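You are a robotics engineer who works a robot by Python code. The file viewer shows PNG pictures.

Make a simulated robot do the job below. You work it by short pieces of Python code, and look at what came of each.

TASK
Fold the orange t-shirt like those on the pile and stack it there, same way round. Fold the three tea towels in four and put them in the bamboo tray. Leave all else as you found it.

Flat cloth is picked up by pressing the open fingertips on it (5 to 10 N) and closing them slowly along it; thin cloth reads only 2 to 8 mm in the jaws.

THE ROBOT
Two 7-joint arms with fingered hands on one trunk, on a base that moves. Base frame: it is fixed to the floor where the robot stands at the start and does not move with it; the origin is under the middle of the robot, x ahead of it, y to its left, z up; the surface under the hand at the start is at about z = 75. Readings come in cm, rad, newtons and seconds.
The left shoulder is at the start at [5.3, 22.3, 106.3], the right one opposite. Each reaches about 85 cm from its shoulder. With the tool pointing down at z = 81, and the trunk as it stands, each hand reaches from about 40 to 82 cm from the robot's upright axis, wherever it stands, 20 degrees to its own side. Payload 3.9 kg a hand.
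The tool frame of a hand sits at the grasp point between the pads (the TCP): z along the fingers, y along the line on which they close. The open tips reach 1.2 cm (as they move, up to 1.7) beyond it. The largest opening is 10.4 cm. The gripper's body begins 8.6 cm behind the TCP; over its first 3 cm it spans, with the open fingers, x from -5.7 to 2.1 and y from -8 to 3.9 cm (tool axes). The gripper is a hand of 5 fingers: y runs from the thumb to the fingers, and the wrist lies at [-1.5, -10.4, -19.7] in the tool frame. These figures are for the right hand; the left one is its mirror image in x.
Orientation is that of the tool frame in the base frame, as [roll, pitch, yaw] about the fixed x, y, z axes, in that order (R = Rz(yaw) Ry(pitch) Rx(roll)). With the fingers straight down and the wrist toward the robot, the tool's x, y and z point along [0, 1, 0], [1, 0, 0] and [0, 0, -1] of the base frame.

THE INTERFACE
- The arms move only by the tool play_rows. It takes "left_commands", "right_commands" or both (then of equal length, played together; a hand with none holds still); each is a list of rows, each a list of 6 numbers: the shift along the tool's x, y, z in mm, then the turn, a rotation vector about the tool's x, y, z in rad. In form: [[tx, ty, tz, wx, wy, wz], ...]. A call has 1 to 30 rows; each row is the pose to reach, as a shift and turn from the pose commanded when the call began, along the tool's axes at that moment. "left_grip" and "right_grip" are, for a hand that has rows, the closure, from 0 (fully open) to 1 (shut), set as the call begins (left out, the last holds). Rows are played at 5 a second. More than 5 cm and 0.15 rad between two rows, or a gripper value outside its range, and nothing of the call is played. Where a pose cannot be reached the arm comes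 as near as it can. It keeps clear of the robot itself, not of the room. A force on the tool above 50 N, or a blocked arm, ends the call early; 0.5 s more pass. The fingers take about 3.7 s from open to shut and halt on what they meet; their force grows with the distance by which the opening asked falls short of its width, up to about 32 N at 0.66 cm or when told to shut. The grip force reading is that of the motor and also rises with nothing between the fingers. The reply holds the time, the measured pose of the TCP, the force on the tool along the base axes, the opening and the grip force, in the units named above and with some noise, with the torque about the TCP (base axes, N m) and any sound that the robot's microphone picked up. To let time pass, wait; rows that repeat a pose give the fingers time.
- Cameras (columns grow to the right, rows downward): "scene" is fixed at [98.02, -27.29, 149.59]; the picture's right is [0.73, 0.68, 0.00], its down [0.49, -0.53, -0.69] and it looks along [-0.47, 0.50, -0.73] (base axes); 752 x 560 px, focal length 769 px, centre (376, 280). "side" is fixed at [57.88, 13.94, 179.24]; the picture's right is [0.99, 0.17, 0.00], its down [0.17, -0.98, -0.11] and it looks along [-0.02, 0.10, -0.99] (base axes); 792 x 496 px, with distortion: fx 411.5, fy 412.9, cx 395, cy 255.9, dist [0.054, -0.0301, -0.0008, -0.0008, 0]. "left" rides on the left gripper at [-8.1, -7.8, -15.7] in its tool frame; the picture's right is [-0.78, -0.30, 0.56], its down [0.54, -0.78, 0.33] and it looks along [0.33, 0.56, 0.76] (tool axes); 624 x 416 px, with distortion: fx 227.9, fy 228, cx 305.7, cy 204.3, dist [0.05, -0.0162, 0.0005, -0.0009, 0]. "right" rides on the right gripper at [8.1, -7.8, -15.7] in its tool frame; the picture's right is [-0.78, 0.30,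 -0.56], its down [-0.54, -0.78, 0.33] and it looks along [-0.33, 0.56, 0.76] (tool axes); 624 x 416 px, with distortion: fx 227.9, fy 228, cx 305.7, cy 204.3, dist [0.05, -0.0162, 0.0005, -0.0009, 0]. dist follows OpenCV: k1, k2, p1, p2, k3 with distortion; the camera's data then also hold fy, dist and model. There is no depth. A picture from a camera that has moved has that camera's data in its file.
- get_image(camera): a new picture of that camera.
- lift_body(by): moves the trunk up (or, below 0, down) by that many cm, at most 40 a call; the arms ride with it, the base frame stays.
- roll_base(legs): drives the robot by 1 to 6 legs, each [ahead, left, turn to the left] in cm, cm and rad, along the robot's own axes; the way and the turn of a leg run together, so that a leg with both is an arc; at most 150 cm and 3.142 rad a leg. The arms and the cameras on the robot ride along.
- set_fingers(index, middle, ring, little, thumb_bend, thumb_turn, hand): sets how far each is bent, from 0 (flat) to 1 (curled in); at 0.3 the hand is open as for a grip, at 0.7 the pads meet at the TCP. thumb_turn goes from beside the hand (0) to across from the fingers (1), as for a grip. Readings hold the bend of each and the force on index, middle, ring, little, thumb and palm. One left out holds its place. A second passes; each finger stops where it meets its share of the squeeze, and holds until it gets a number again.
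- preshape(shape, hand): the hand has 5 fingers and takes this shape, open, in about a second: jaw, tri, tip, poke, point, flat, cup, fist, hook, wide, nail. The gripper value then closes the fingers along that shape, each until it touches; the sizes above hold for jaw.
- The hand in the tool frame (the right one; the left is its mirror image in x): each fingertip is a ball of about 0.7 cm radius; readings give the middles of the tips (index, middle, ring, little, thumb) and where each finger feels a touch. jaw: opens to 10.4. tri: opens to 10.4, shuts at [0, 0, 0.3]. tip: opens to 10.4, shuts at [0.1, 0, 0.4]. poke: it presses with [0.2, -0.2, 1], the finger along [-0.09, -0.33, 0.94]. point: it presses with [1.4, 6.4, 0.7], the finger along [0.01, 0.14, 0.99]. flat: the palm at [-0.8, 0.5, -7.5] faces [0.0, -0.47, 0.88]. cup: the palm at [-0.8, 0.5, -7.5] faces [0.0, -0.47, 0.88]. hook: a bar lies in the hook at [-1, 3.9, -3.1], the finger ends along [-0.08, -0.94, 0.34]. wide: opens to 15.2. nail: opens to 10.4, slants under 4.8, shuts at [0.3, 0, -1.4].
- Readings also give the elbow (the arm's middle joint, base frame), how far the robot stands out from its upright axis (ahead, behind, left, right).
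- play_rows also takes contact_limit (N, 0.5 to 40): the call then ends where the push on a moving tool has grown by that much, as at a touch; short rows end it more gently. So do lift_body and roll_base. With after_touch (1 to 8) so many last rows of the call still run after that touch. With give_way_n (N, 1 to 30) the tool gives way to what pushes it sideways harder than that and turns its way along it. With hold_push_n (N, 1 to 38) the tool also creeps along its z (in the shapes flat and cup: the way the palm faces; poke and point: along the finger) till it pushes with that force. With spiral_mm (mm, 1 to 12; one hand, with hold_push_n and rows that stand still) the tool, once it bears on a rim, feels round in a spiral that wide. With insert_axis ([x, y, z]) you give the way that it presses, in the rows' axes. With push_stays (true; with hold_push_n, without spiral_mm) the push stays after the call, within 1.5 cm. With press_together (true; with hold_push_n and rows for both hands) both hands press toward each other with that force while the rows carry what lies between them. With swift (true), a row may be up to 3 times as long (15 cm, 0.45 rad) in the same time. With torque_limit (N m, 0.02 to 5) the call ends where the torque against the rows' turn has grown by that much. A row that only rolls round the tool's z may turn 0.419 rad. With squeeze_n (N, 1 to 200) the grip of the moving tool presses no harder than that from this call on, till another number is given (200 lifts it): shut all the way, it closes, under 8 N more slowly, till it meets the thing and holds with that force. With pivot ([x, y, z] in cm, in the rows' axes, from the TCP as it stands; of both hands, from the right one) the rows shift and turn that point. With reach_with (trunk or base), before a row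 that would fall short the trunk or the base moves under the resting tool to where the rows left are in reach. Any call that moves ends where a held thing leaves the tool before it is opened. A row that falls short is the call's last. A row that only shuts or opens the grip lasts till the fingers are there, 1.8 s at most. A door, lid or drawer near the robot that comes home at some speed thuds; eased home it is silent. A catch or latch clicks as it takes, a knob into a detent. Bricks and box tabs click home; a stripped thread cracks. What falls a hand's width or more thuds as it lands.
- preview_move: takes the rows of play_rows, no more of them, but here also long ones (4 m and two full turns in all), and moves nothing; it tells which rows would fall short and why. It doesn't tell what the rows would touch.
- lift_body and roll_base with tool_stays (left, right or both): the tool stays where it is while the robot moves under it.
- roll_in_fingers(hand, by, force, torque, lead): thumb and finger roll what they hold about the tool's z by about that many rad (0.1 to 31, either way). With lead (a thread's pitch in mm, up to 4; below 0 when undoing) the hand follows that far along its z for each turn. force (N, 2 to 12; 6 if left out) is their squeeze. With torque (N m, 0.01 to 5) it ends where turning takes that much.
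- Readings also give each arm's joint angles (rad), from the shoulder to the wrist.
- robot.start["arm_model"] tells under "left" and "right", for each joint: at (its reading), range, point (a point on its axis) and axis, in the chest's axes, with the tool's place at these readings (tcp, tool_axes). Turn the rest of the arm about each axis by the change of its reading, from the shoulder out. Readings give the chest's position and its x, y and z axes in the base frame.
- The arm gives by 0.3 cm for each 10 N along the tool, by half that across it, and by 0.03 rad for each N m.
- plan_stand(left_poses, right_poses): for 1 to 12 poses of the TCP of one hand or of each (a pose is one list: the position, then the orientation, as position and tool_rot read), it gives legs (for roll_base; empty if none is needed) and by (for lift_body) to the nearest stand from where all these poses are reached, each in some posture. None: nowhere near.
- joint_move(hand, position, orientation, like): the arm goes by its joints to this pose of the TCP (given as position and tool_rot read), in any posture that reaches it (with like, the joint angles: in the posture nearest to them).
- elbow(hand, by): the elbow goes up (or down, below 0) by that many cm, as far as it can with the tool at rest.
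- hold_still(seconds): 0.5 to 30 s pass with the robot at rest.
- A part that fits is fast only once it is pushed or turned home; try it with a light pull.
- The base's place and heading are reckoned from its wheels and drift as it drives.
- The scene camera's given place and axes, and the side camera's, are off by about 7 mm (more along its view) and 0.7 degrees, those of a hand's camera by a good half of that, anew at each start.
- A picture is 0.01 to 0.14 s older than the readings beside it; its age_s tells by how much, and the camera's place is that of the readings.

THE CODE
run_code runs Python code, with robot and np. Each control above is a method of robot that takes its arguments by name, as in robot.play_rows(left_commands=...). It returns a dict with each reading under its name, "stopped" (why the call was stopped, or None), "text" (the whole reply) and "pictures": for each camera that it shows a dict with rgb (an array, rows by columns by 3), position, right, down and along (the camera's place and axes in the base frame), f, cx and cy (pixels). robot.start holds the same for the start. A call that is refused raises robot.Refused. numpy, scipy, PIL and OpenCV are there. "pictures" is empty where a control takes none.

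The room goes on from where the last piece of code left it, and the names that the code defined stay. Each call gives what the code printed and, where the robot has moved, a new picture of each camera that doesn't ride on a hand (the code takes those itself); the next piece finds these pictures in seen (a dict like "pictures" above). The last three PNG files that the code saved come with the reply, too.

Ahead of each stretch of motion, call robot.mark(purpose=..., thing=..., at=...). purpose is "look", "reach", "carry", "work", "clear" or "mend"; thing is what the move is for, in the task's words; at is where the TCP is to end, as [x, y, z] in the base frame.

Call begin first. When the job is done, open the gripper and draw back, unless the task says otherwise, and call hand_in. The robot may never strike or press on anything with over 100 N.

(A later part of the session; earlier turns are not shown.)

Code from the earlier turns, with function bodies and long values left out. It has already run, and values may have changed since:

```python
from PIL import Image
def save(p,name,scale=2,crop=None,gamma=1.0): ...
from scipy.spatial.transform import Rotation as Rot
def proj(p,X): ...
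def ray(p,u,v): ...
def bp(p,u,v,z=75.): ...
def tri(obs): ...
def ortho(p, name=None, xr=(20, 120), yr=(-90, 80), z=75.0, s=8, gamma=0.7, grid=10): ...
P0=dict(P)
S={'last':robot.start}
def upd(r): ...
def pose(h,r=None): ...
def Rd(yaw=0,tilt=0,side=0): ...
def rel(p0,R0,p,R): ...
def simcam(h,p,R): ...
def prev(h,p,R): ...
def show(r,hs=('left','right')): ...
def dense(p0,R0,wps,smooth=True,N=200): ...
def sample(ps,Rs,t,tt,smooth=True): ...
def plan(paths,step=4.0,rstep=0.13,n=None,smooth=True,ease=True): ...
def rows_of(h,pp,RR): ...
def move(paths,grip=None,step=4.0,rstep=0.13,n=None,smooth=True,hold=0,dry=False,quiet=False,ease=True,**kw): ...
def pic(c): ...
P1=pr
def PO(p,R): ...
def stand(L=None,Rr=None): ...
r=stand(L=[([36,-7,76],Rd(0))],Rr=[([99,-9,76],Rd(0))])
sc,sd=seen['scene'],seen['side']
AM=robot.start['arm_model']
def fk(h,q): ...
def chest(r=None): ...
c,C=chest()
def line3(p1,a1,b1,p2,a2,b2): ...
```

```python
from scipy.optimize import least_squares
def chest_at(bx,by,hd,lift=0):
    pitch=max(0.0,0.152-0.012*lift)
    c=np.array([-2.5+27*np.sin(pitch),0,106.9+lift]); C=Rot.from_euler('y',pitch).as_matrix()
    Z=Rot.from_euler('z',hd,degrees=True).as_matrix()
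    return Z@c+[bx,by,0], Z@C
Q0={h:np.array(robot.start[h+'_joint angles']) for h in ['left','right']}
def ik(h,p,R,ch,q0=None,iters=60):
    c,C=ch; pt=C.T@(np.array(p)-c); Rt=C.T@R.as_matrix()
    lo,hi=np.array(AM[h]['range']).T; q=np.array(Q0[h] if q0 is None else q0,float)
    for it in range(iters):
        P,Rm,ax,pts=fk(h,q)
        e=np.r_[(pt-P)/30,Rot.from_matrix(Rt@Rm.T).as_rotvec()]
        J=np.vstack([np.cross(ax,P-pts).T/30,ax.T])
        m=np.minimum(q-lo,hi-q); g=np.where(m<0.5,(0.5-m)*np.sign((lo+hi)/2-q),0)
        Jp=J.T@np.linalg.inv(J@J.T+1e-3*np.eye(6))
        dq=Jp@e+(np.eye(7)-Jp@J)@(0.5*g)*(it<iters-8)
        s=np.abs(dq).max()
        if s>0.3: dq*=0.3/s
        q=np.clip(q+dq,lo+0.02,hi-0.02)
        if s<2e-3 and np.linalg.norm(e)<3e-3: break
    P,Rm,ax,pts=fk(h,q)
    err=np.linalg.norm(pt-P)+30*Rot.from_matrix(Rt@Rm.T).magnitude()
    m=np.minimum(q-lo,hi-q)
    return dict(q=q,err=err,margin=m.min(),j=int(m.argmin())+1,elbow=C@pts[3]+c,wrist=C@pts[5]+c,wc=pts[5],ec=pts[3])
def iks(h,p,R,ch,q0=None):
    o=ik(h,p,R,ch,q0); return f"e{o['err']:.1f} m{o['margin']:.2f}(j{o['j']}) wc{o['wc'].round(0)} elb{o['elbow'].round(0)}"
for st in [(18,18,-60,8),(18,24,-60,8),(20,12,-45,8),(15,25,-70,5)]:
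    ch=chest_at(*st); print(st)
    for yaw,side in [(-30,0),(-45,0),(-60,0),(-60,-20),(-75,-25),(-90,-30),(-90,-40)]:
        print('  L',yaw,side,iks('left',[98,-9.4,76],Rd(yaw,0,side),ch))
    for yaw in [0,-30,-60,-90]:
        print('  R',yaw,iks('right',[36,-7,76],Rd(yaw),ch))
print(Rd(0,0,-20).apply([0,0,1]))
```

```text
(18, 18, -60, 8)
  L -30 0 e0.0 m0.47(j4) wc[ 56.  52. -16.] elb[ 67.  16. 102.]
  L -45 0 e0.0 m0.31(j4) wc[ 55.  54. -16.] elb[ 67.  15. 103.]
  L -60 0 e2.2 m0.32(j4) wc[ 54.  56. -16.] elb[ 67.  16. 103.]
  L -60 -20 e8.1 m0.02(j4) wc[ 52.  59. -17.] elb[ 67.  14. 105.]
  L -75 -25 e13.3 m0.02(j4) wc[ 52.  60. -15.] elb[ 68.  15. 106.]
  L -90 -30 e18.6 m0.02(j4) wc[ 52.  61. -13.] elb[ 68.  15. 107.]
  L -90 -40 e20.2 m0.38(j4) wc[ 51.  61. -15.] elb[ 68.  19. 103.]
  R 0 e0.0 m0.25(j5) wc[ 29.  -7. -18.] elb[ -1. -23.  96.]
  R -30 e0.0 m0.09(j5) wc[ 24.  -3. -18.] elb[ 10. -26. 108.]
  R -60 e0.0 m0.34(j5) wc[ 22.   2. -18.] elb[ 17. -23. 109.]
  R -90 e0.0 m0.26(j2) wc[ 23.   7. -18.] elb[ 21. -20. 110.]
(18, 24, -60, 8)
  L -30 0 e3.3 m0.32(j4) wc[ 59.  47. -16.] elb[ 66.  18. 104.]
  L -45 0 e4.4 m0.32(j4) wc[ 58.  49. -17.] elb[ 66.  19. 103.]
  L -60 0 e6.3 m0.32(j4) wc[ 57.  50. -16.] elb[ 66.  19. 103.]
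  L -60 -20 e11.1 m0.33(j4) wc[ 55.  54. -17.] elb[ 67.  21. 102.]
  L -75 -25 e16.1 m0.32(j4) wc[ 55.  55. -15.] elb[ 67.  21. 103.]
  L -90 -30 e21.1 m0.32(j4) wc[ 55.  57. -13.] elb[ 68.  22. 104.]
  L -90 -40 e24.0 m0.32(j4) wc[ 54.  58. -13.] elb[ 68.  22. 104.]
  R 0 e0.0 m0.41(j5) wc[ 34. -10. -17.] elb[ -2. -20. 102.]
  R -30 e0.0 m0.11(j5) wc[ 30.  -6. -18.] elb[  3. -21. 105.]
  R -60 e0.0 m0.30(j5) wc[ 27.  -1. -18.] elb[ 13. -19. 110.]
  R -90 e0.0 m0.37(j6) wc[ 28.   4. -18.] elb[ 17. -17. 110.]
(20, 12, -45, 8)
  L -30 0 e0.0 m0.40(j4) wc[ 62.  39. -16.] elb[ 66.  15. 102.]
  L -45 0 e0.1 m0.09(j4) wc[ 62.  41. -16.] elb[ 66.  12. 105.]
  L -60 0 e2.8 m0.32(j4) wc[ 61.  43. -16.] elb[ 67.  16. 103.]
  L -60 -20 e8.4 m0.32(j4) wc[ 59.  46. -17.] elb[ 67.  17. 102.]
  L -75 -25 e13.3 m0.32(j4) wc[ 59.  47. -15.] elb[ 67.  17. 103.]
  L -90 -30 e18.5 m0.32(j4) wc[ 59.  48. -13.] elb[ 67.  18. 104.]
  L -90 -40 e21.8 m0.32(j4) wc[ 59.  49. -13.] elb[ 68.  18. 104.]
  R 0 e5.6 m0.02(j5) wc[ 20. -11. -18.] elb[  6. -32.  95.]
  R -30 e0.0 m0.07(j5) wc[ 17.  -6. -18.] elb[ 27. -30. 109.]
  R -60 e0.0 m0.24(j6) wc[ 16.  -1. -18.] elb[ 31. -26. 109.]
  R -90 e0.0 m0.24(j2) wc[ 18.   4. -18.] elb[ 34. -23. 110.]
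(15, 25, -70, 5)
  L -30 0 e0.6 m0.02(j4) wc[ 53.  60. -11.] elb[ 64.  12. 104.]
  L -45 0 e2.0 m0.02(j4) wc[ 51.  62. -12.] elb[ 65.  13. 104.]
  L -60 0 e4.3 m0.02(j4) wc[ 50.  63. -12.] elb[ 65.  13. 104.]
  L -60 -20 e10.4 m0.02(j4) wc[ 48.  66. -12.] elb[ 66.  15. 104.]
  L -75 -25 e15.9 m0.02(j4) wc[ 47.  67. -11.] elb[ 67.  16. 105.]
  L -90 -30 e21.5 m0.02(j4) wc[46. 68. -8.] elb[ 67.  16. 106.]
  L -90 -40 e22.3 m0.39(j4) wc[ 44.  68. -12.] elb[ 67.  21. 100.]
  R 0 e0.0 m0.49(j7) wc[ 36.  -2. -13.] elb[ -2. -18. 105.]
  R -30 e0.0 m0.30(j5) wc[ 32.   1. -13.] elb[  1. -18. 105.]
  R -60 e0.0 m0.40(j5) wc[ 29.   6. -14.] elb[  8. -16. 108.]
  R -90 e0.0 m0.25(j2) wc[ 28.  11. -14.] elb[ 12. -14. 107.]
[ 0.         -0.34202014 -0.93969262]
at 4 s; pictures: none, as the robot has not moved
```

```python
for st in [(18,18,-60,8),(18,22,-65,8),(16,20,-70,5),(17,16,-75,8),(20,20,-60,10)]:
    ch=chest_at(*st); print(st)
    for yaw,side in [(-60,20),(-70,20),(-75,25),(-75,35),(-90,30),(-90,40)]:
        print('  L',yaw,side,iks('left',[98,-9.4,76],Rd(yaw,0,side),ch))
    for yaw,side in [(-60,0),(-75,0),(-90,0),(-75,15),(-90,20)]:
        print('  R',yaw,side,iks('right',[36,-7,76],Rd(yaw,0,side),ch))
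print(stand(L=[([98,-9.4,76],Rd(-75,0,30))],Rr=[([36,-7,76],Rd(-75))])['text'])
print(stand(L=[([98,-9.4,76],Rd(-90,0,30))],Rr=[([36,-7,76],Rd(-90))])['text'])
print(stand(L=[([98,-9.4,76],Rd(-60,0,15))],Rr=[([36,-7,76],Rd(-60))])['text'])
```

```text
(18, 18, -60, 8)
  L -60 20 e0.0 m0.61(j4) wc[ 55.  50. -17.] elb[ 67.  18. 101.]
  L -70 20 e0.0 m0.57(j4) wc[ 55.  52. -17.] elb[ 67.  18. 101.]
  L -75 25 e0.0 m0.66(j4) wc[ 54.  52. -17.] elb[ 67.  20. 101.]
  L -75 35 e0.0 m0.81(j4) wc[ 53.  49. -19.] elb[ 67.  21. 100.]
  L -90 30 e0.0 m0.66(j4) wc[ 52.  53. -18.] elb[ 68.  21. 101.]
  L -90 40 e0.0 m0.83(j4) wc[ 51.  51. -20.] elb[ 68.  24. 101.]
  R -60 0 e0.0 m0.34(j5) wc[ 22.   2. -18.] elb[ 17. -23. 109.]
  R -75 0 e0.0 m0.33(j6) wc[ 22.   4. -18.] elb[ 19. -22. 109.]
  R -90 0 e0.0 m0.26(j2) wc[ 23.   7. -18.] elb[ 21. -20. 110.]
  R -75 15 e0.0 m0.23(j5) wc[ 21.  -1. -19.] elb[ 17. -23. 109.]
  R -90 20 e0.0 m0.32(j3) wc[ 20.   1. -20.] elb[ 19. -22. 108.]
(18, 22, -65, 8)
  L -60 20 e0.0 m0.54(j4) wc[ 54.  53. -17.] elb[ 67.  18. 101.]
  L -70 20 e0.0 m0.51(j4) wc[ 53.  55. -17.] elb[ 68.  19. 101.]
  L -75 25 e0.0 m0.60(j4) wc[ 53.  54. -17.] elb[ 68.  20. 101.]
  L -75 35 e0.0 m0.76(j4) wc[ 52.  51. -19.] elb[ 68.  22. 100.]
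  L -90 30 e0.0 m0.61(j4) wc[ 51.  56. -18.] elb[ 68.  21. 101.]
  L -90 40 e0.0 m0.80(j4) wc[ 50.  53. -20.] elb[ 69.  24. 101.]
  R -60 0 e0.0 m0.31(j5) wc[ 26.   2. -18.] elb[ 12. -19. 110.]
  R -75 0 e0.0 m0.39(j2) wc[ 25.   4. -18.] elb[ 14. -18. 109.]
  R -90 0 e0.0 m0.31(j2) wc[ 26.   7. -18.] elb[ 17. -17. 109.]
  R -75 15 e0.0 m0.20(j5) wc[ 25.  -1. -19.] elb[ 11. -20. 110.]
  R -90 20 e0.0 m0.26(j5) wc[ 23.   1. -20.] elb[ 14. -19. 109.]
(16, 20, -70, 5)
  L -60 20 e0.0 m0.80(j4) wc[ 48.  60. -13.] elb[68. 19. 99.]
  L -70 20 e0.0 m0.77(j4) wc[ 47.  62. -13.] elb[68. 20. 99.]
  L -75 25 e0.0 m0.83(j4) wc[ 46.  61. -13.] elb[68. 21. 99.]
  L -75 35 e0.0 m0.97(j4) wc[ 46.  58. -15.] elb[69. 22. 99.]
  L -90 30 e0.0 m0.82(j4) wc[ 44.  63. -14.] elb[ 69.  22. 100.]
  L -90 40 e0.0 m0.98(j4) wc[ 44.  60. -16.] elb[ 69.  24. 100.]
  R -60 0 e0.0 m0.34(j2) wc[ 24.   6. -14.] elb[ 11. -20. 106.]
  R -75 0 e0.0 m0.26(j2) wc[ 23.   9. -14.] elb[ 13. -19. 106.]
  R -90 0 e0.0 m0.16(j2) wc[ 23.  12. -14.] elb[ 16. -17. 108.]
  R -75 15 e0.0 m0.29(j5) wc[ 23.   4. -15.] elb[ 10. -21. 107.]
  R -90 20 e0.0 m0.28(j2) wc[ 21.   5. -16.] elb[ 13. -19. 107.]
(17, 16, -75, 8)
  L -60 20 e0.0 m0.97(j4) wc[ 39.  64. -18.] elb[ 70.  20. 104.]
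  L -70 20 e0.0 m0.93(j4) wc[ 38.  65. -18.] elb[ 70.  20. 104.]
  L -75 25 e0.0 m0.98(j4) wc[ 37.  65. -18.] elb[ 70.  21. 105.]
  L -75 35 e0.0 m1.10(j4) wc[ 37.  62. -20.] elb[ 70.  21. 105.]
  L -90 30 e0.0 m0.96(j4) wc[ 35.  66. -19.] elb[ 70.  22. 105.]
  L -90 40 e0.0 m1.09(j4) wc[ 35.  63. -21.] elb[ 71.  22. 107.]
  R -60 0 e0.0 m0.23(j2) wc[ 19.   8. -18.] elb[ 11. -20. 106.]
  R -75 0 e0.0 m0.15(j2) wc[ 19.  11. -18.] elb[ 13. -19. 106.]
  R -90 0 e0.0 m0.08(j2) wc[ 19.  14. -18.] elb[ 15. -18. 106.]
  R -75 15 e0.0 m0.20(j5) wc[ 19.   6. -19.] elb[ 10. -21. 106.]
  R -90 20 e0.0 m0.19(j2) wc[ 17.   7. -20.] elb[ 12. -20. 106.]
(20, 20, -60, 10)
  L -60 20 e0.0 m0.52(j4) wc[ 56.  48. -20.] elb[ 68.  18. 103.]
  L -70 20 e0.0 m0.49(j4) wc[ 56.  49. -20.] elb[ 68.  19. 103.]
  L -75 25 e0.0 m0.58(j4) wc[ 55.  49. -21.] elb[ 68.  20. 102.]
  L -75 35 e0.0 m0.73(j4) wc[ 54.  46. -22.] elb[ 68.  21. 101.]
  L -90 30 e0.0 m0.59(j4) wc[ 53.  51. -21.] elb[ 69.  21. 102.]
  L -90 40 e0.0 m0.77(j4) wc[ 52.  48. -23.] elb[ 69.  24. 102.]
  R -60 0 e0.0 m0.25(j5) wc[ 23.  -1. -20.] elb[ 16. -22. 110.]
  R -75 0 e0.0 m0.38(j3) wc[ 23.   2. -20.] elb[ 18. -20. 110.]
  R -90 0 e0.0 m0.31(j6) wc[ 24.   4. -20.] elb[ 20. -19. 110.]
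  R -75 15 e0.0 m0.13(j5) wc[ 22.  -3. -22.] elb[ 15. -22. 110.]
  R -90 20 e0.0 m0.23(j5) wc[ 21.  -1. -22.] elb[ 18. -21. 110.]
legs: [[7.5, 15.0, 0.0], [0.0, 0.0, -1.047]]
by: -10.0
legs: None
by: None
legs: [[15.0, 15.0, 0.0], [0.0, 0.0, -1.571]]
by: 10.0
at 4 s; pictures: scene, side
```

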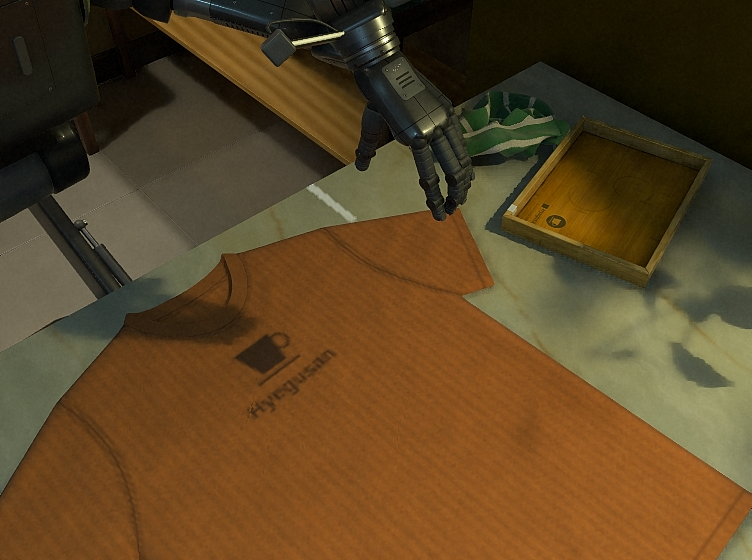

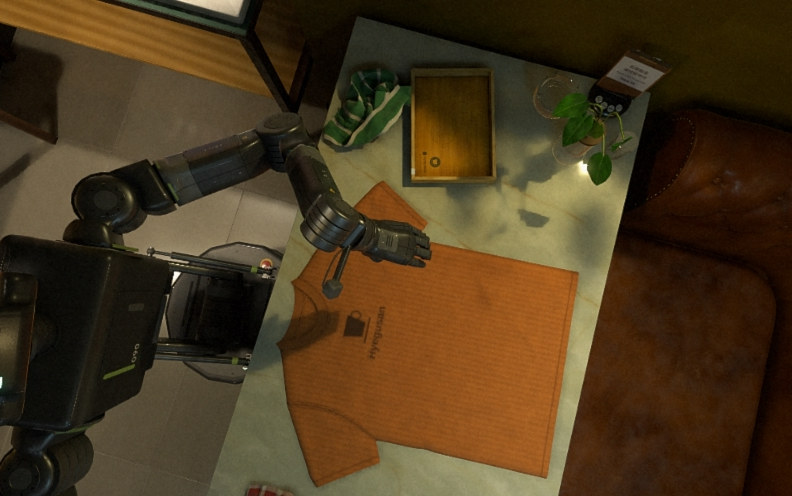

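```python
def bpy(p,u,v,y):
    d=ray(p,u,v); return p['position']+d*(y-p['position'][1])/d[1]
for name,uv,ys in [('hinge bottom',(88,174),(10,12,14)),('hinge top',(73,121),(10,12,14)),('hinge mid',(87,150),(10,12,14)),('link top',(52,195),(9,11,13)),('link low',(120,288),(9,11,13)),('strut low',(131,281),(16,))]:
    print(name,[bpy(sc,*uv,y).round(1) for y in ys])
for st in [(13,21,-68,0),(13,20,-65,0),(15,21,-65,4),(16,22,-65,5)]:
    ch=chest_at(*st); print(st)
    for yaw,side in [(-70,20),(-80,25),(-80,35)]:
        print('  L',yaw,side,iks('left',[98,-9.4,76],Rd(yaw,0,side),ch))
    for yaw,side in [(-60,0),(-75,0),(-90,0)]:
        print('  R',yaw,side,iks('right',[36,-7,76],Rd(yaw,0,side),ch))
ortho(seen['side'],'o1.png',xr=(25,105),yr=(-40,50),s=14,grid=5)
```

```text
hinge bottom [array([ 5.1, 10. , 77. ]), array([ 0.1, 12. , 73.1]), array([-4.9, 14. , 69.2])]
hinge top [array([ 6.2, 10. , 87. ]), array([ 1.3, 12. , 83.6]), array([-3.7, 14. , 80.3])]
hinge mid [array([ 7.6, 10. , 82.7]), array([ 2.7, 12. , 79.1]), array([-2.1, 14. , 75.5])]
link top [array([-10.2,   9. ,  64.7]), array([-16.2,  11. ,  60.1]), array([-22.2,  13. ,  55.4])]
link low [array([ 4.5,  9. , 52.3]), array([-0.7, 11. , 46.9]), array([-5.8, 13. , 41.6])]
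strut low [array([-7. , 16. , 40.3])]
(13, 21, -68, 0)
  L -70 20 e0.0 m0.64(j4) wc[49. 62. -4.] elb[66. 18. 96.]
  L -80 25 e0.0 m0.69(j4) wc[48. 63. -5.] elb[66. 19. 96.]
  L -80 35 e0.0 m0.89(j4) wc[48. 60. -7.] elb[66. 22. 95.]
  R -60 0 e0.0 m0.33(j2) wc[24.  8. -8.] elb[ 10. -21. 104.]
  R -75 0 e0.0 m0.21(j2) wc[24. 11. -8.] elb[ 14. -19. 107.]
  R -90 0 e0.0 m0.12(j2) wc[24. 13. -8.] elb[ 16. -17. 108.]
(13, 20, -65, 0)
  L -70 20 e0.0 m0.61(j4) wc[51. 60. -4.] elb[66. 18. 96.]
  L -80 25 e0.0 m0.66(j4) wc[50. 61. -5.] elb[66. 19. 96.]
  L -80 35 e0.0 m0.87(j4) wc[50. 58. -6.] elb[66. 22. 95.]
  R -60 0 e0.0 m0.33(j2) wc[24.  7. -8.] elb[ 13. -22. 105.]
  R -75 0 e0.0 m0.22(j2) wc[24. 10. -8.] elb[ 16. -20. 108.]
  R -90 0 e0.0 m0.13(j2) wc[24. 12. -8.] elb[ 18. -18. 109.]
(15, 21, -65, 4)
  L -70 20 e0.0 m0.53(j4) wc[ 53.  58. -10.] elb[66. 18. 99.]
  L -80 25 e0.0 m0.59(j4) wc[ 52.  58. -11.] elb[66. 19. 99.]
  L -80 35 e0.0 m0.80(j4) wc[ 51.  55. -13.] elb[67. 22. 98.]
  R -60 0 e0.0 m0.40(j2) wc[ 25.   5. -13.] elb[ 12. -21. 107.]
  R -75 0 e0.0 m0.30(j2) wc[ 25.   8. -13.] elb[ 15. -19. 108.]
  R -90 0 e0.0 m0.21(j2) wc[ 25.  10. -13.] elb[ 17. -17. 109.]
(16, 22, -65, 5)
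  L -70 20 e0.0 m0.51(j4) wc[ 54.  57. -12.] elb[ 67.  18. 100.]
  L -80 25 e0.0 m0.58(j4) wc[ 53.  57. -13.] elb[67. 20. 99.]
  L -80 35 e0.0 m0.78(j4) wc[ 52.  54. -14.] elb[67. 22. 98.]
  R -60 0 e0.0 m0.40(j5) wc[ 26.   3. -14.] elb[ 12. -20. 108.]
  R -75 0 e0.0 m0.35(j2) wc[ 26.   6. -14.] elb[ 14. -19. 108.]
  R -90 0 e0.0 m0.25(j2) wc[ 26.   9. -14.] elb[ 17. -17. 109.]
at 4 s; pictures: o1.png
```

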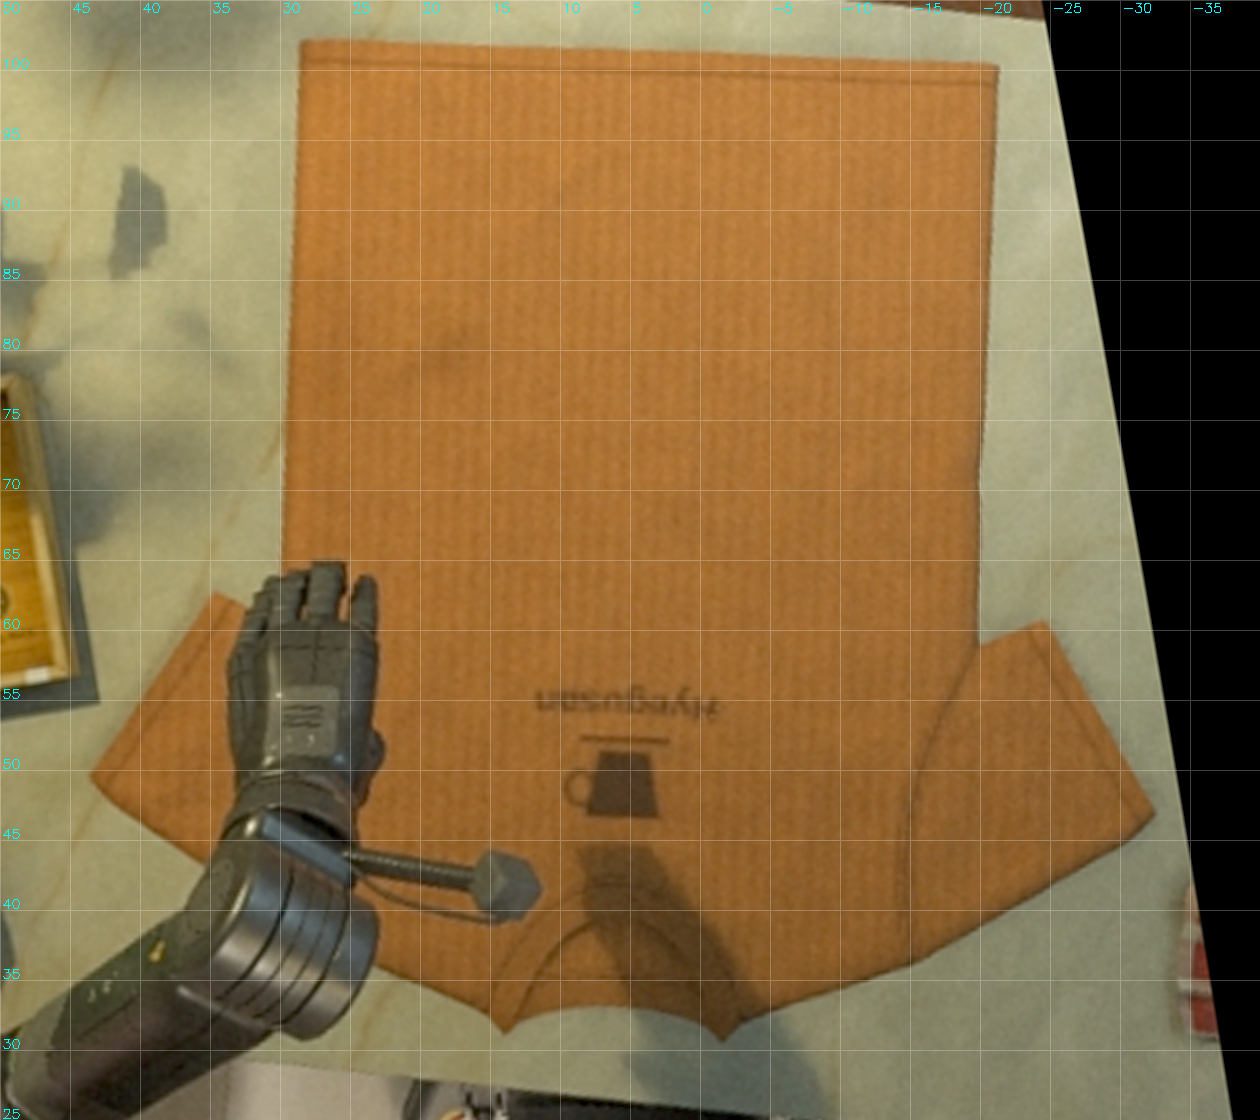

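```python
def base(): 
    b=S['last']['robot x, y, heading']; return np.array(b[:2]),b[2]
def leg_to(x,y,hd,b=None):
    b0,h0=b or base(); th=np.radians(hd)-h0
    c,s=np.cos(h0),np.sin(h0); d=np.array([[c,s],[-s,c]])@(np.array([x,y])-b0)
    if abs(th)>1e-3:
        V=np.array([[np.sin(th),-(1-np.cos(th))],[1-np.cos(th),np.sin(th)]])/th; d=np.linalg.solve(V,d)
    return [float(d[0]),float(d[1]),float(th)]
def drive(x,y,hd,**kw):
    r=upd(robot.roll_base(legs=[leg_to(x,y,hd)],**kw)); show(r); print('  base',r['robot x, y, heading'],'chest',r['chest position']); return r
robot.mark(purpose='reach',thing='orange t-shirt',at=[98.3,-9.5,76])
print(leg_to(13.5,20,-65))
r=drive(13.5,20,-65); print(r['text'])
```

```text
[0.5093043490203161, 25.568187881691344, -1.1414640137963141]
t 6.9 stopped: None
  left [56.33, -22.65, 96.26] [-3.14, -0.002, 0.408] F [-0.4, -0.3, -0.1] open 10.36 gf 0.0 ff [0.0, 0.0, 0.1, 0.0, 0.0, 0.1]
  right [-20.5, -32.91, 105.95] [-3.14, 0.004, -0.55] F [0.3, -0.1, 0.1] open 10.37 gf 0.0 ff [0.0, 0.1, 0.1, 0.0, 0.1, 0.1]
  base [13.58, 20.22, -1.164] chest [13.94, 18.53, 106.94]
time: 6.9
left_position: [56.33, -22.65, 96.26]
left_tool_rot: [-3.14, -0.002, 0.408]
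left_ft_force: [-0.4, -0.3, -0.1]
left_ft_torque: [0.04, -0.05, 0.03]
left_opening: 10.36
left_finger_force: 0.0
left_shape: jaw
left_bend: [0.3, 0.3, 0.3, 0.3, 0.3, 0.97]
left_finger forces: [0.0, 0.0, 0.1, 0.0, 0.0, 0.1]
left_fingertips: [[-0.65, 5.73, 0.3], [1.13, 5.87, 0.43], [2.79, 5.96, 0.02], [4.24, 5.69, -1.86], [0.01, -5.9, 0.21]]
left_joint angles: [1.302, 0.677, -0.653, 1.84, 0.85, -1.805, 0.693]
left_elbow: [63.9, 9.1, 97.2]
right_position: [-20.5, -32.91, 105.95]
right_tool_rot: [-3.14, 0.004, -0.55]
right_ft_force: [0.3, -0.1, 0.1]
right_ft_torque: [0.03, 0.04, -0.02]
right_opening: 10.37
right_finger_force: 0.0
right_shape: jaw
right_bend: [0.3, 0.3, 0.3, 0.3, 0.3, 0.97]
right_finger forces: [0.0, 0.1, 0.1, 0.0, 0.1, 0.1]
right_fingertips: [[0.59, 5.8, 0.33], [-1.0, 5.91, 0.34], [-2.77, 5.91, 0.08], [-4.31, 5.69, -1.99], [0.02, -5.93, 0.23]]
right_joint angles: [1.681, 1.597, -0.829, 2.021, -1.944, 2.014, -2.03]
right_elbow: [-34.7, -7.4, 107.7]
trunk travel left (down, up): [-18.7, 20.5]
robot x, y, heading: [13.58, 20.22, -1.164]
stands out: [64.0, 42.0, 50.0, 62.0]
chest position: [13.94, 18.53, 106.94]
chest axes: [[0.3925, -0.9074, -0.1505], [0.9179, 0.3968, 0.0016], [0.0583, -0.1387, 0.9886]]
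at 7 s; pictures: scene, side
```

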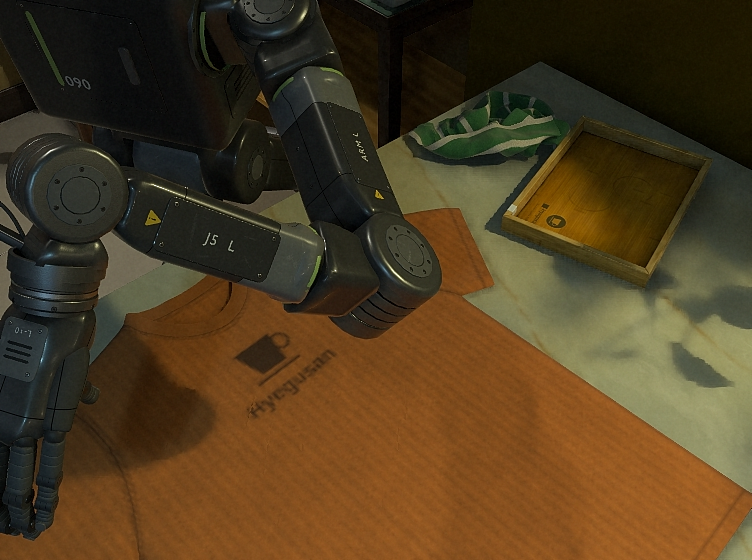

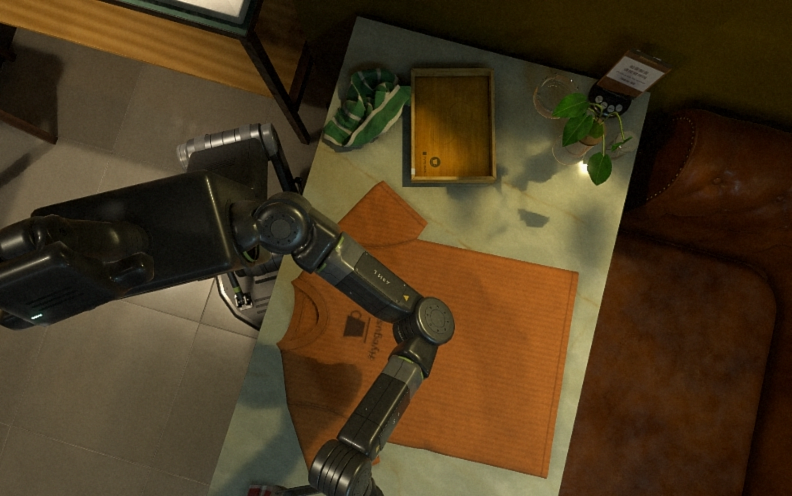

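```python
RL=Rd(-80,0,25); RR=Rd(-72,0,0)
PL=np.array([98.3,-9.55,76.]); PR=np.array([36.3,-7.3,76.])
paths={'left':[([85,-14,93],Rd(-74,0,15)),(PL+[0,0,8],RL),(PL,RL)],'right':[([15,-25,97],Rd(-92)),(PR+[0,0,8],RR),(PR,RR)]}
move(paths,dry=True)
```

```text
28 rows; right hand would fall short: row 16, 17, 18, 19, 20, 21, 22, 23, 24, 25, 26, 27, 28 (row 16: joint 2 at its end (1 is at the shoulder); short by 1.8 cm and 0.017 rad; another posture of the arm reaches the last pose; with reach_with the robot looks for a place from which the rows are in reach)
left fingertips at the last pose, as now bent (base frame): [[99.0, -15.2, 75.5], [100.5, -15.1, 76.1], [101.9, -14.9, 77.2], [102.4, -14.5, 79.5], [97.4, -3.6, 75.8]]
right fingertips at the last pose, as now bent (base frame): [[38.8, -12.5, 75.9], [37.2, -13.1, 75.8], [35.6, -13.7, 76.2], [34.1, -13.9, 78.1], [34.6, -1.6, 75.9]]
at 7 s; pictures: scene, side
```

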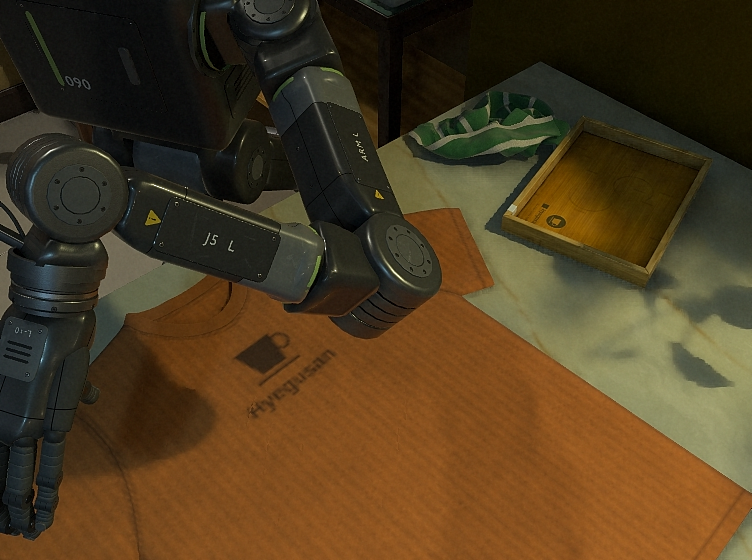

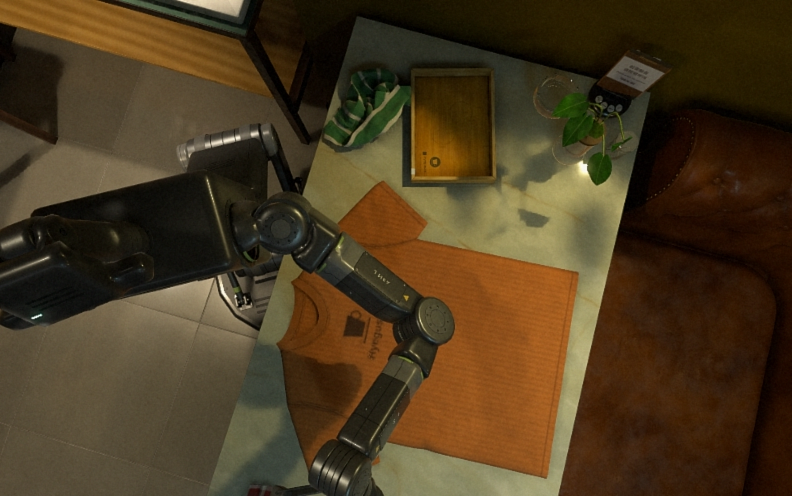

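```python
def dry(paths,**k):
    out=plan(paths,**k); K=len(next(iter(out.values()))[0])
    idx=np.unique(np.linspace(0,K-1,min(K,30)).round().astype(int))
    t=robot.preview_move(**{h+'_commands':rows_of(h,out[h][0][idx],out[h][1][idx]) for h in out})['text']
    return f"[{K}] "+' | '.join(l[:330] for l in t.split('\n') if 'fingertips' not in l)
for yaw,side,tilt in [(-60,0,0),(-50,0,0),(-40,0,0),(-30,0,0),(-60,15,0),(-70,20,0),(-50,15,0)]:
    RR=Rd(yaw,tilt,side)
    for mid in [([15,-25,92],Rd(-75,20)),([18,-24,88],Rd(-55,10))]:
        print(yaw,side,dry({'right':[mid,(PR+[0,0,6],RR),(PR,RR)]}))
```

```text
-60 0 [28] right hand would fall short: row 10, 11, 12, 13, 14, 15, 16, 17, 18, 19, 20, 21 (row 10: joint 4 at its end (1 is at the shoulder); short by 1.0 cm and 0.017 rad; another posture of the arm reaches the last pose; with reach_with the robot looks for a place from which the rows are in reach)
-60 0 [28] every row is in reach
-50 0 [28] right hand would fall short: row 10, 11, 12, 13, 14, 15, 16, 17, 18, 19, 20, 21 (row 10: joint 4 at its end (1 is at the shoulder); short by 1.0 cm and 0.017 rad; another posture of the arm reaches the last pose; with reach_with the robot looks for a place from which the rows are in reach)
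-50 0 [28] every row is in reach
-40 0 [28] right hand would fall short: row 10, 11, 12, 13, 14, 15, 16, 17, 18, 19, 20, 21, 22 (row 10: joint 4 at its end (1 is at the shoulder); short by 1.0 cm and 0.017 rad; another posture of the arm reaches the last pose; with reach_with the robot looks for a place from which the rows are in reach)
-40 0 [28] every row is in reach
-30 0 [28] right hand would fall short: row 10, 11, 12, 13, 14, 15, 16, 17, 18, 19, 20, 21, 22, 23 (row 10: joint 4 at its end (1 is at the shoulder); short by 1.0 cm and 0.017 rad; another posture of the arm reaches the last pose; with reach_with the robot looks for a place from which the rows are in reach)
-30 0 [28] every row is in reach
-60 15 [28] right hand would fall short: row 10, 11, 12, 13, 14, 15, 16, 17, 18, 19, 20, 21, 22 (row 10: joint 4 at its end (1 is at the shoulder); short by 1.0 cm and 0.017 rad; another posture of the arm reaches the last pose; with reach_with the robot looks for a place from which the rows are in reach)
-60 15 [28] every row is in reach
-70 20 [28] right hand would fall short: row 10, 11, 12, 13, 14, 15, 16, 17, 18, 19, 20, 21, 22 (row 10: joint 4 at its end (1 is at the shoulder); short by 1.0 cm and 0.017 rad; another posture of the arm reaches the last pose; with reach_with the robot looks for a place from which the rows are in reach)
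-70 20 [28] every row is in reach
-50 15 [28] right hand would fall short: row 10, 11, 12, 13, 14, 15, 16, 17, 18, 19, 20, 21, 22 (row 10: joint 4 at its end (1 is at the shoulder); short by 1.0 cm and 0.017 rad; another posture of the arm reaches the last pose; with reach_with the robot looks for a place from which the rows are in reach)
-50 15 [28] every row is in reach
at 7 s; pictures: scene, side
```

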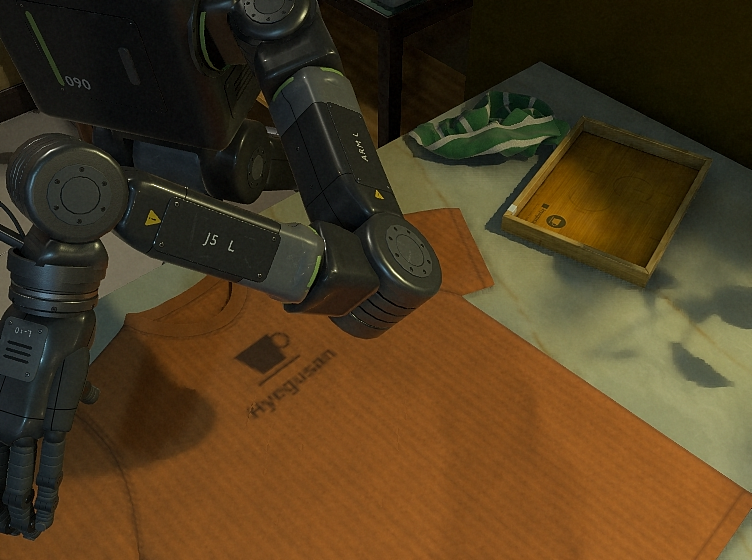

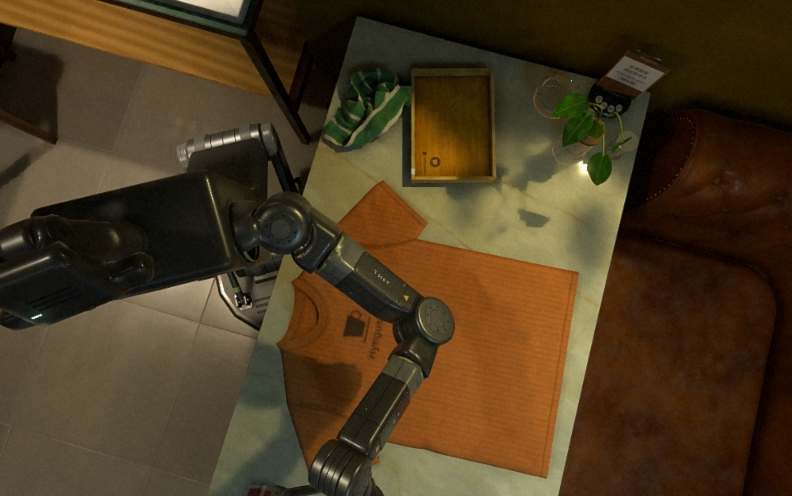

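```python
def linepts(c,phi,z,half):
    d=half*np.array([np.cos(np.radians(phi)),np.sin(np.radians(phi))])
    return np.r_[np.array(c)+d,z],np.r_[np.array(c)-d,z]
def dryw(paths):
    a={}
    for h,w in paths.items():
        p0,R0=pose(h); a[h+'_commands']=[rel(p0,R0,p,R) for p,R in w]
    t=robot.preview_move(**a)['text']
    return ' | '.join(l[:400] for l in t.split('\n') if 'fingertips' not in l)
RL=Rd(-80,0,25); RR=Rd(-68,0,8)
half=np.linalg.norm(PL-PR)/2
A={'left':[([85,-14,93],Rd(-74,0,15)),(PL+[0,0,7],RL)],'right':[([18,-24,88],Rd(-58,10)),(PR+[0,0,7],RR)]}
B={'left':[(PL,RL)],'right':[(PR,RR)]}
for c,phi,z,tl,sl,sr,dy in [((67,-8.4),-2,84,5,25,8,0),((63,-11),2,98,25,20,5,4),((56,-17),8,111,45,12,0,10),((49,-22),14,121,60,5,0,16)]:
    l,rr=linepts(c,phi,z,half); B['left'].append((l,Rd(-80+dy,tl,sl))); B['right'].append((rr,Rd(-68+dy,tl,sr)))
res=dryw({h:A[h]+B[h] for h in A}); print(res)
if res.startswith('every'):
    r=move(A,grip={'left':0.42,'right':0.42}); print(r['text'])
    pl,pr=pic('left'),pic('right')
    a=ortho(pl,xr=(80,112),yr=(-28,12),s=16,grid=5); b=ortho(pr,xr=(24,56),yr=(-28,12),s=16,grid=5)
    Image.fromarray(np.hstack([a,b])).save('o1.png')
```

```text
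right hand would fall short: row 1, 2, 7 (row 1: joint 4 at its end (1 is at the shoulder); short by 18.1 cm and 0.454 rad; another posture of the arm reaches the last pose; with reach_with the robot looks for a place from which the rows are in reach)
at 7 s; pictures: scene, side
```

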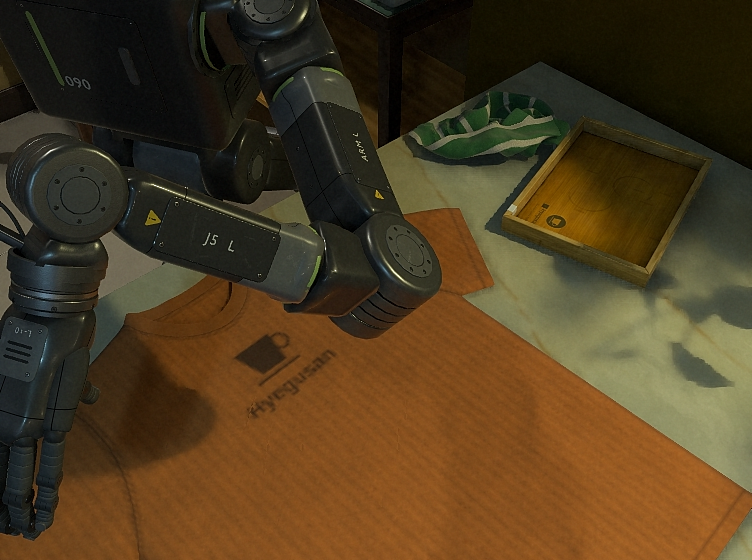

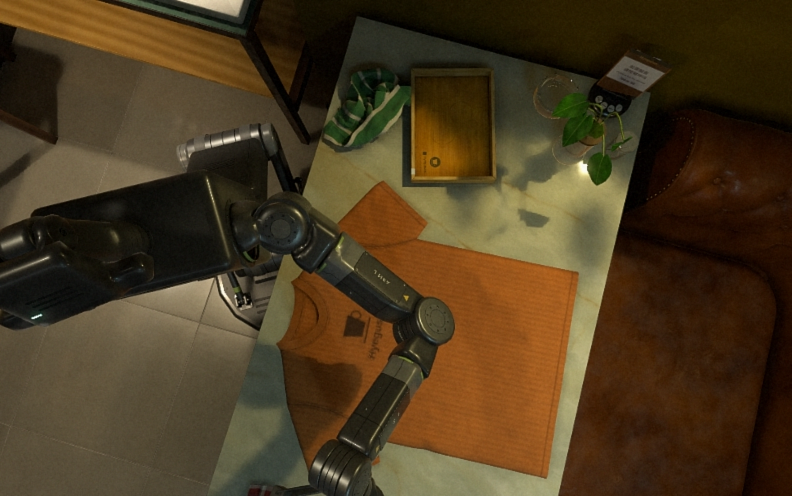

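```python
B={'left':[(PL,RL)],'right':[(PR,RR)]}
LIFT=[((67,-8.4),-2,84,5,25,8,0),((64,-12),2,98,20,20,5,4),((58,-21),9,111,40,12,0,12),((53,-29),16,121,50,5,0,20)]
for c,phi,z,tl,sl,sr,dy in LIFT:
    l,rr=linepts(c,phi,z,half); B['left'].append((l,Rd(-80+dy,tl,sl))); B['right'].append((rr,Rd(-68+dy,tl,sr)))
print(dry({h:A[h]+B[h] for h in A}))
res=dry({h:A[h]+B[h][:1] for h in A}); print(res)
if 'every' in res:
    r=move(A,grip={'left':0.42,'right':0.42}); print(r['text'])
    pl,pr=pic('left'),pic('right')
    a=ortho(pl,xr=(80,112),yr=(-28,12),s=16,grid=5); b=ortho(pr,xr=(24,56),yr=(-28,12),s=16,grid=5)
    Image.fromarray(np.hstack([a,b])).save('o1.png')
```

```text
[53] every row is in reach
[29] every row is in reach
t 12.1 stopped: None
  left [98.44, -9.44, 83.01] [-3.142, -0.431, 0.173] F [-0.2, 0.8, 0.8] open 6.12 gf 0.0 ff [0.1, 0.1, 0.1, 0.0, 0.0, 0.0]
  right [36.43, -7.14, 83.18] [-3.142, -0.138, 0.387] F [-0.1, -0.1, -0.2] open 6.02 gf 0.0 ff [0.1, 0.0, 0.0, 0.0, 0.1, 0.1]
time: 12.1
left_position: [98.44, -9.44, 83.01]
left_tool_rot: [-3.142, -0.431, 0.173]
left_ft_force: [-0.2, 0.8, 0.8]
left_ft_torque: [-0.06, 0.02, -0.03]
left_opening: 6.12
left_finger_force: 0.0
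left_shape: jaw
left_bend: [0.47, 0.47, 0.47, 0.47, 0.47, 1.0]
left_finger forces: [0.1, 0.1, 0.1, 0.0, 0.0, 0.0]
left_fingertips: [[-0.61, 3.67, 0.39], [1.1, 3.69, 0.48], [2.66, 3.78, 0.02], [4.25, 3.98, -1.23], [0.1, -3.85, 0.29]]
left_joint angles: [1.122, 1.011, -0.506, 0.869, 1.058, -0.997, -0.763]
left_elbow: [67.5, 20.0, 97.5]
right_position: [36.43, -7.14, 83.18]
right_tool_rot: [-3.142, -0.138, 0.387]
right_ft_force: [-0.1, -0.1, -0.2]
right_ft_torque: [0.01, -0.03, 0.02]
right_opening: 6.02
right_finger_force: 0.0
right_shape: jaw
right_bend: [0.47, 0.47, 0.47, 0.47, 0.47, 1.0]
right_finger forces: [0.1, 0.0, 0.0, 0.0, 0.1, 0.1]
right_fingertips: [[0.59, 3.7, 0.36], [-1.08, 3.65, 0.46], [-2.75, 3.74, -0.05], [-4.2, 3.98, -1.25], [0.09, -3.76, 0.35]]
right_joint angles: [1.688, -0.002, -1.679, 2.143, -2.267, 1.763, -0.962]
right_elbow: [10.0, -23.0, 105.0]
left joints allow a turn about the tool's z of: [0.349, -2.094]
right joints allow a turn about the tool's z of: [4.538, -1.571]
trunk travel left (down, up): [-18.7, 20.5]
robot x, y, heading: [13.58, 20.22, -1.164]
stands out: [67.0, 42.0, 69.0, 28.0]
chest position: [14.4, 18.63, 106.86]
chest axes: [[0.3918, -0.9074, -0.1521], [0.9179, 0.3968, -0.0027], [0.0628, -0.1385, 0.9884]]
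at 12 s; pictures: scene, side, o1.png
```

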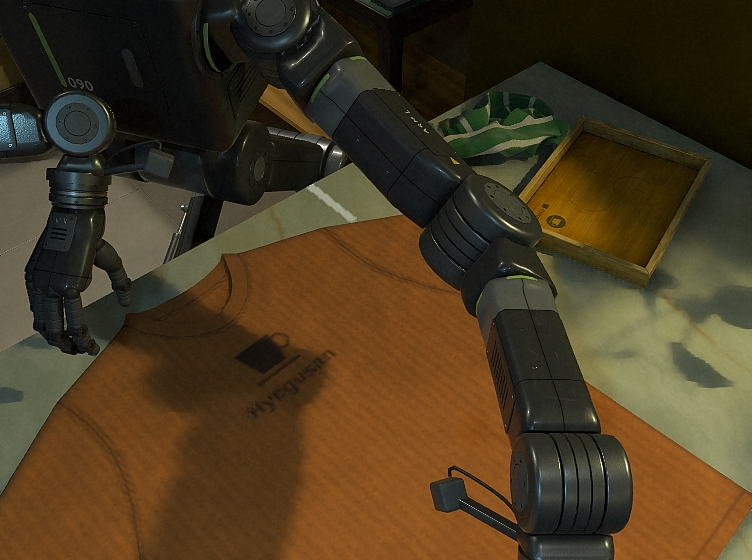

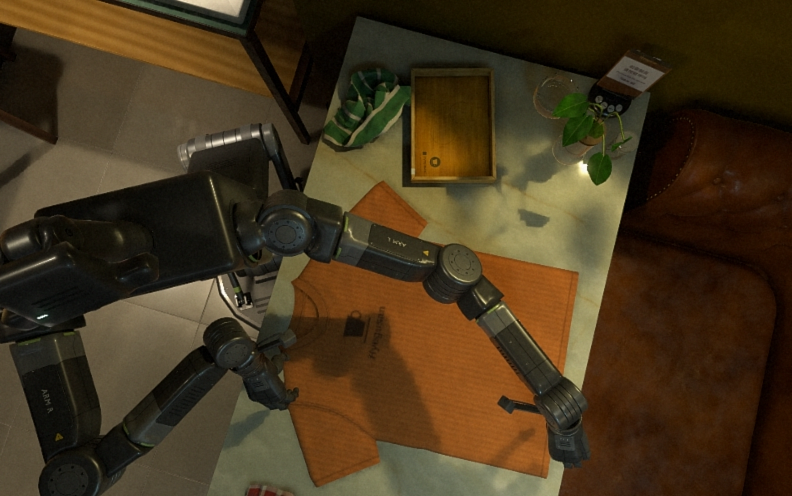

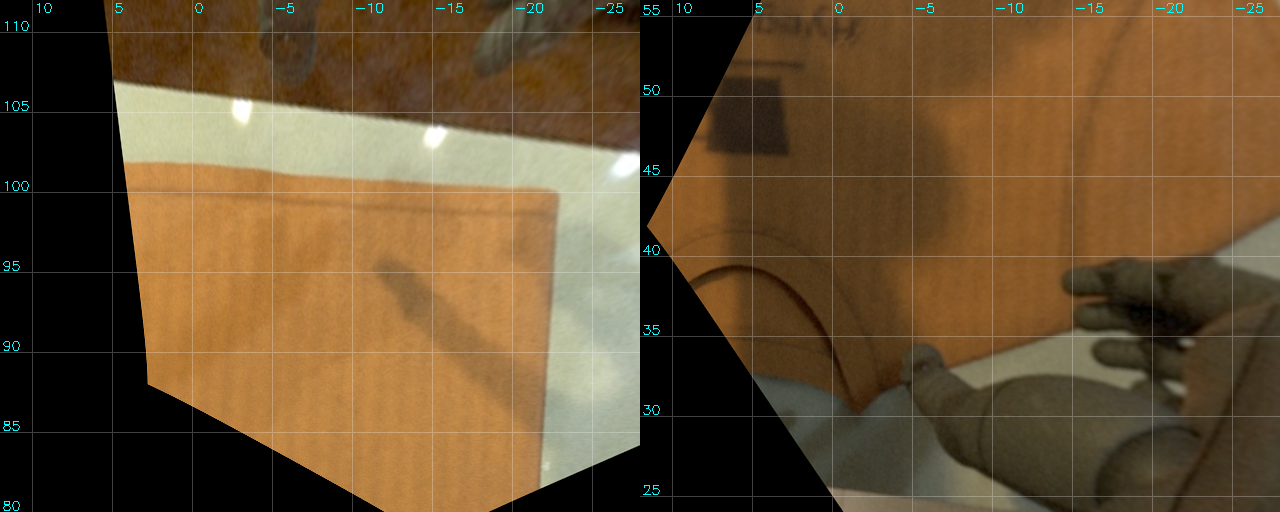

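```python
RL=Rd(-76,2.5,15); RR=Rd(-68,1,2)
PL=np.array([97.8,-10.8,76.4]); PR=np.array([36.1,-7.4,76.4])
D={'left':[(PL+[0,0,2.0],RL),(PL,RL)],'right':[(PR+[0,0,2.0],RR),(PR,RR)]}
res=dry(D); print(res)
Z=[0,0,0,0,0,0]
def still(hs,n,grip=None,**kw):
    a={h+'_commands':[Z]*n for h in hs}
    if grip is not None:
        for h in hs: a[h+'_grip']=grip[h] if isinstance(grip,dict) else grip
    r=upd(robot.play_rows(**a,**kw)); show(r,hs); return r
if 'every' in res:
    r=move(D,step=1.5,contact_limit=5)
    r=still(['left','right'],5,hold_push_n=7); print(r['text'][:600])
```

```text
[2] every row is in reach
t 15.5 stopped: None
  left [97.83, -10.79, 76.43] [3.098, -0.265, 0.254] F [-0.4, 0.8, 2.5] open 6.12 gf 0.0 ff [0.1, 0.0, 0.0, 0.0, 0.1, 0.0]
  right [36.06, -7.44, 76.41] [3.121, -0.035, 0.381] F [0.3, 0.1, 0.9] open 6.02 gf 0.1 ff [0.0, 0.0, 0.0, 0.1, 0.1, 0.0]
t 16.8 stopped: None
  left [97.86, -10.79, 76.39] [3.102, -0.267, 0.255] F [-1.4, 1.2, 7.2] open 6.06 gf 0.0 ff [0.0, 0.1, 0.1, 0.0, 2.2, 0.0]
  right [36.11, -7.4, 76.31] [3.126, -0.037, 0.383] F [-0.6, -1.2, 7.5] open 6.0 gf 0.1 ff [0.1, 0.0, 0.0, 0.0, 0.1, 0.0]
time: 16.8
left_position: [97.86, -10.79, 76.39]
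left_tool_rot: [3.102, -0.267, 0.255]
left_ft_force: [-1.4, 1.2, 7.2]
left_mean force: [-1.04, 0.76, 5.62]
left_ft_torque: [0.11, 0.07, -0.01]
left_opening: 6.06
left_finger_force: 0.0
left_shape: jaw
left_bend: [0.47, 0.47, 0.47, 0.47, 0.47, 1.0]
left_finger forces: [0.0, 0.1, 0.1, 0.0, 2.2, 0.0]
left_fingertips: [[-0.61, 3.67, 0.39], [1.1, 3.69, 0.48], [2.66, 3.78, 0.02], [4.25, 3.98, -1.23], [0.03, -3.9, 0.26]]
left_touch: [-, -, -, -, [-0.38, -4.26, 1.08]]
left_joint angles: [1.148, 0.883, -0.461, 0.579, 1.141, -0.918, -0.862]
left_elbow: [6
at 17 s; pictures: scene, side
```

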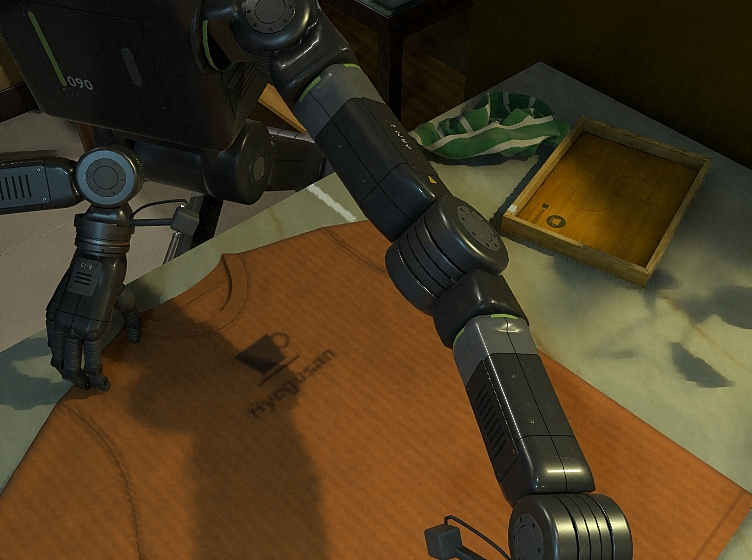

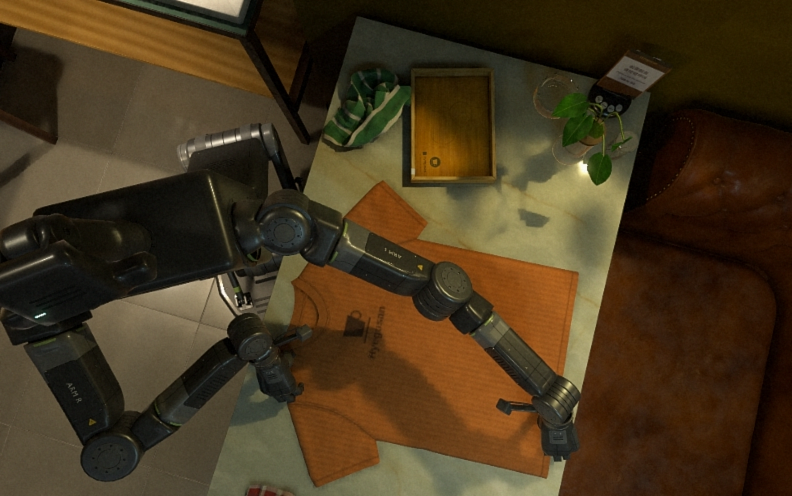

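```python
def cop(h,r=None,F0=(0,0,0),T0=(0,0,0)):
    r=r or S['last']; F=np.array(r[h+'_ft_force'])-F0; T=np.array(r[h+'_ft_torque'])-T0
    dz=-0.012
    x=(dz*F[0]-T[1])/F[2]; y=(T[0]+dz*F[1])/F[2]
    return (pose(h,r)[1].inv().apply([x,y,0])*100).round(1)
print(cop('left',F0=(-0.2,0.8,0.8),T0=(-0.06,0.02,-0.03)),cop('right',T0=(0.01,-0.03,0.02)))
def hands(name='h.png',scale=2,gamma=0.7):
    pl,pr=pic('left'),pic('right')
    a=pl['rgb'][110:400,200:480]; b=pr['rgb'][110:400,144:424]
    save(np.hstack([a,b]),name,scale,gamma=gamma); return pl,pr
pl,pr=hands()
```

```text
[ 0.1 -2.6 -0.1] [-0.8 -2.7 -0.1]
at 17 s; pictures: h.png
```

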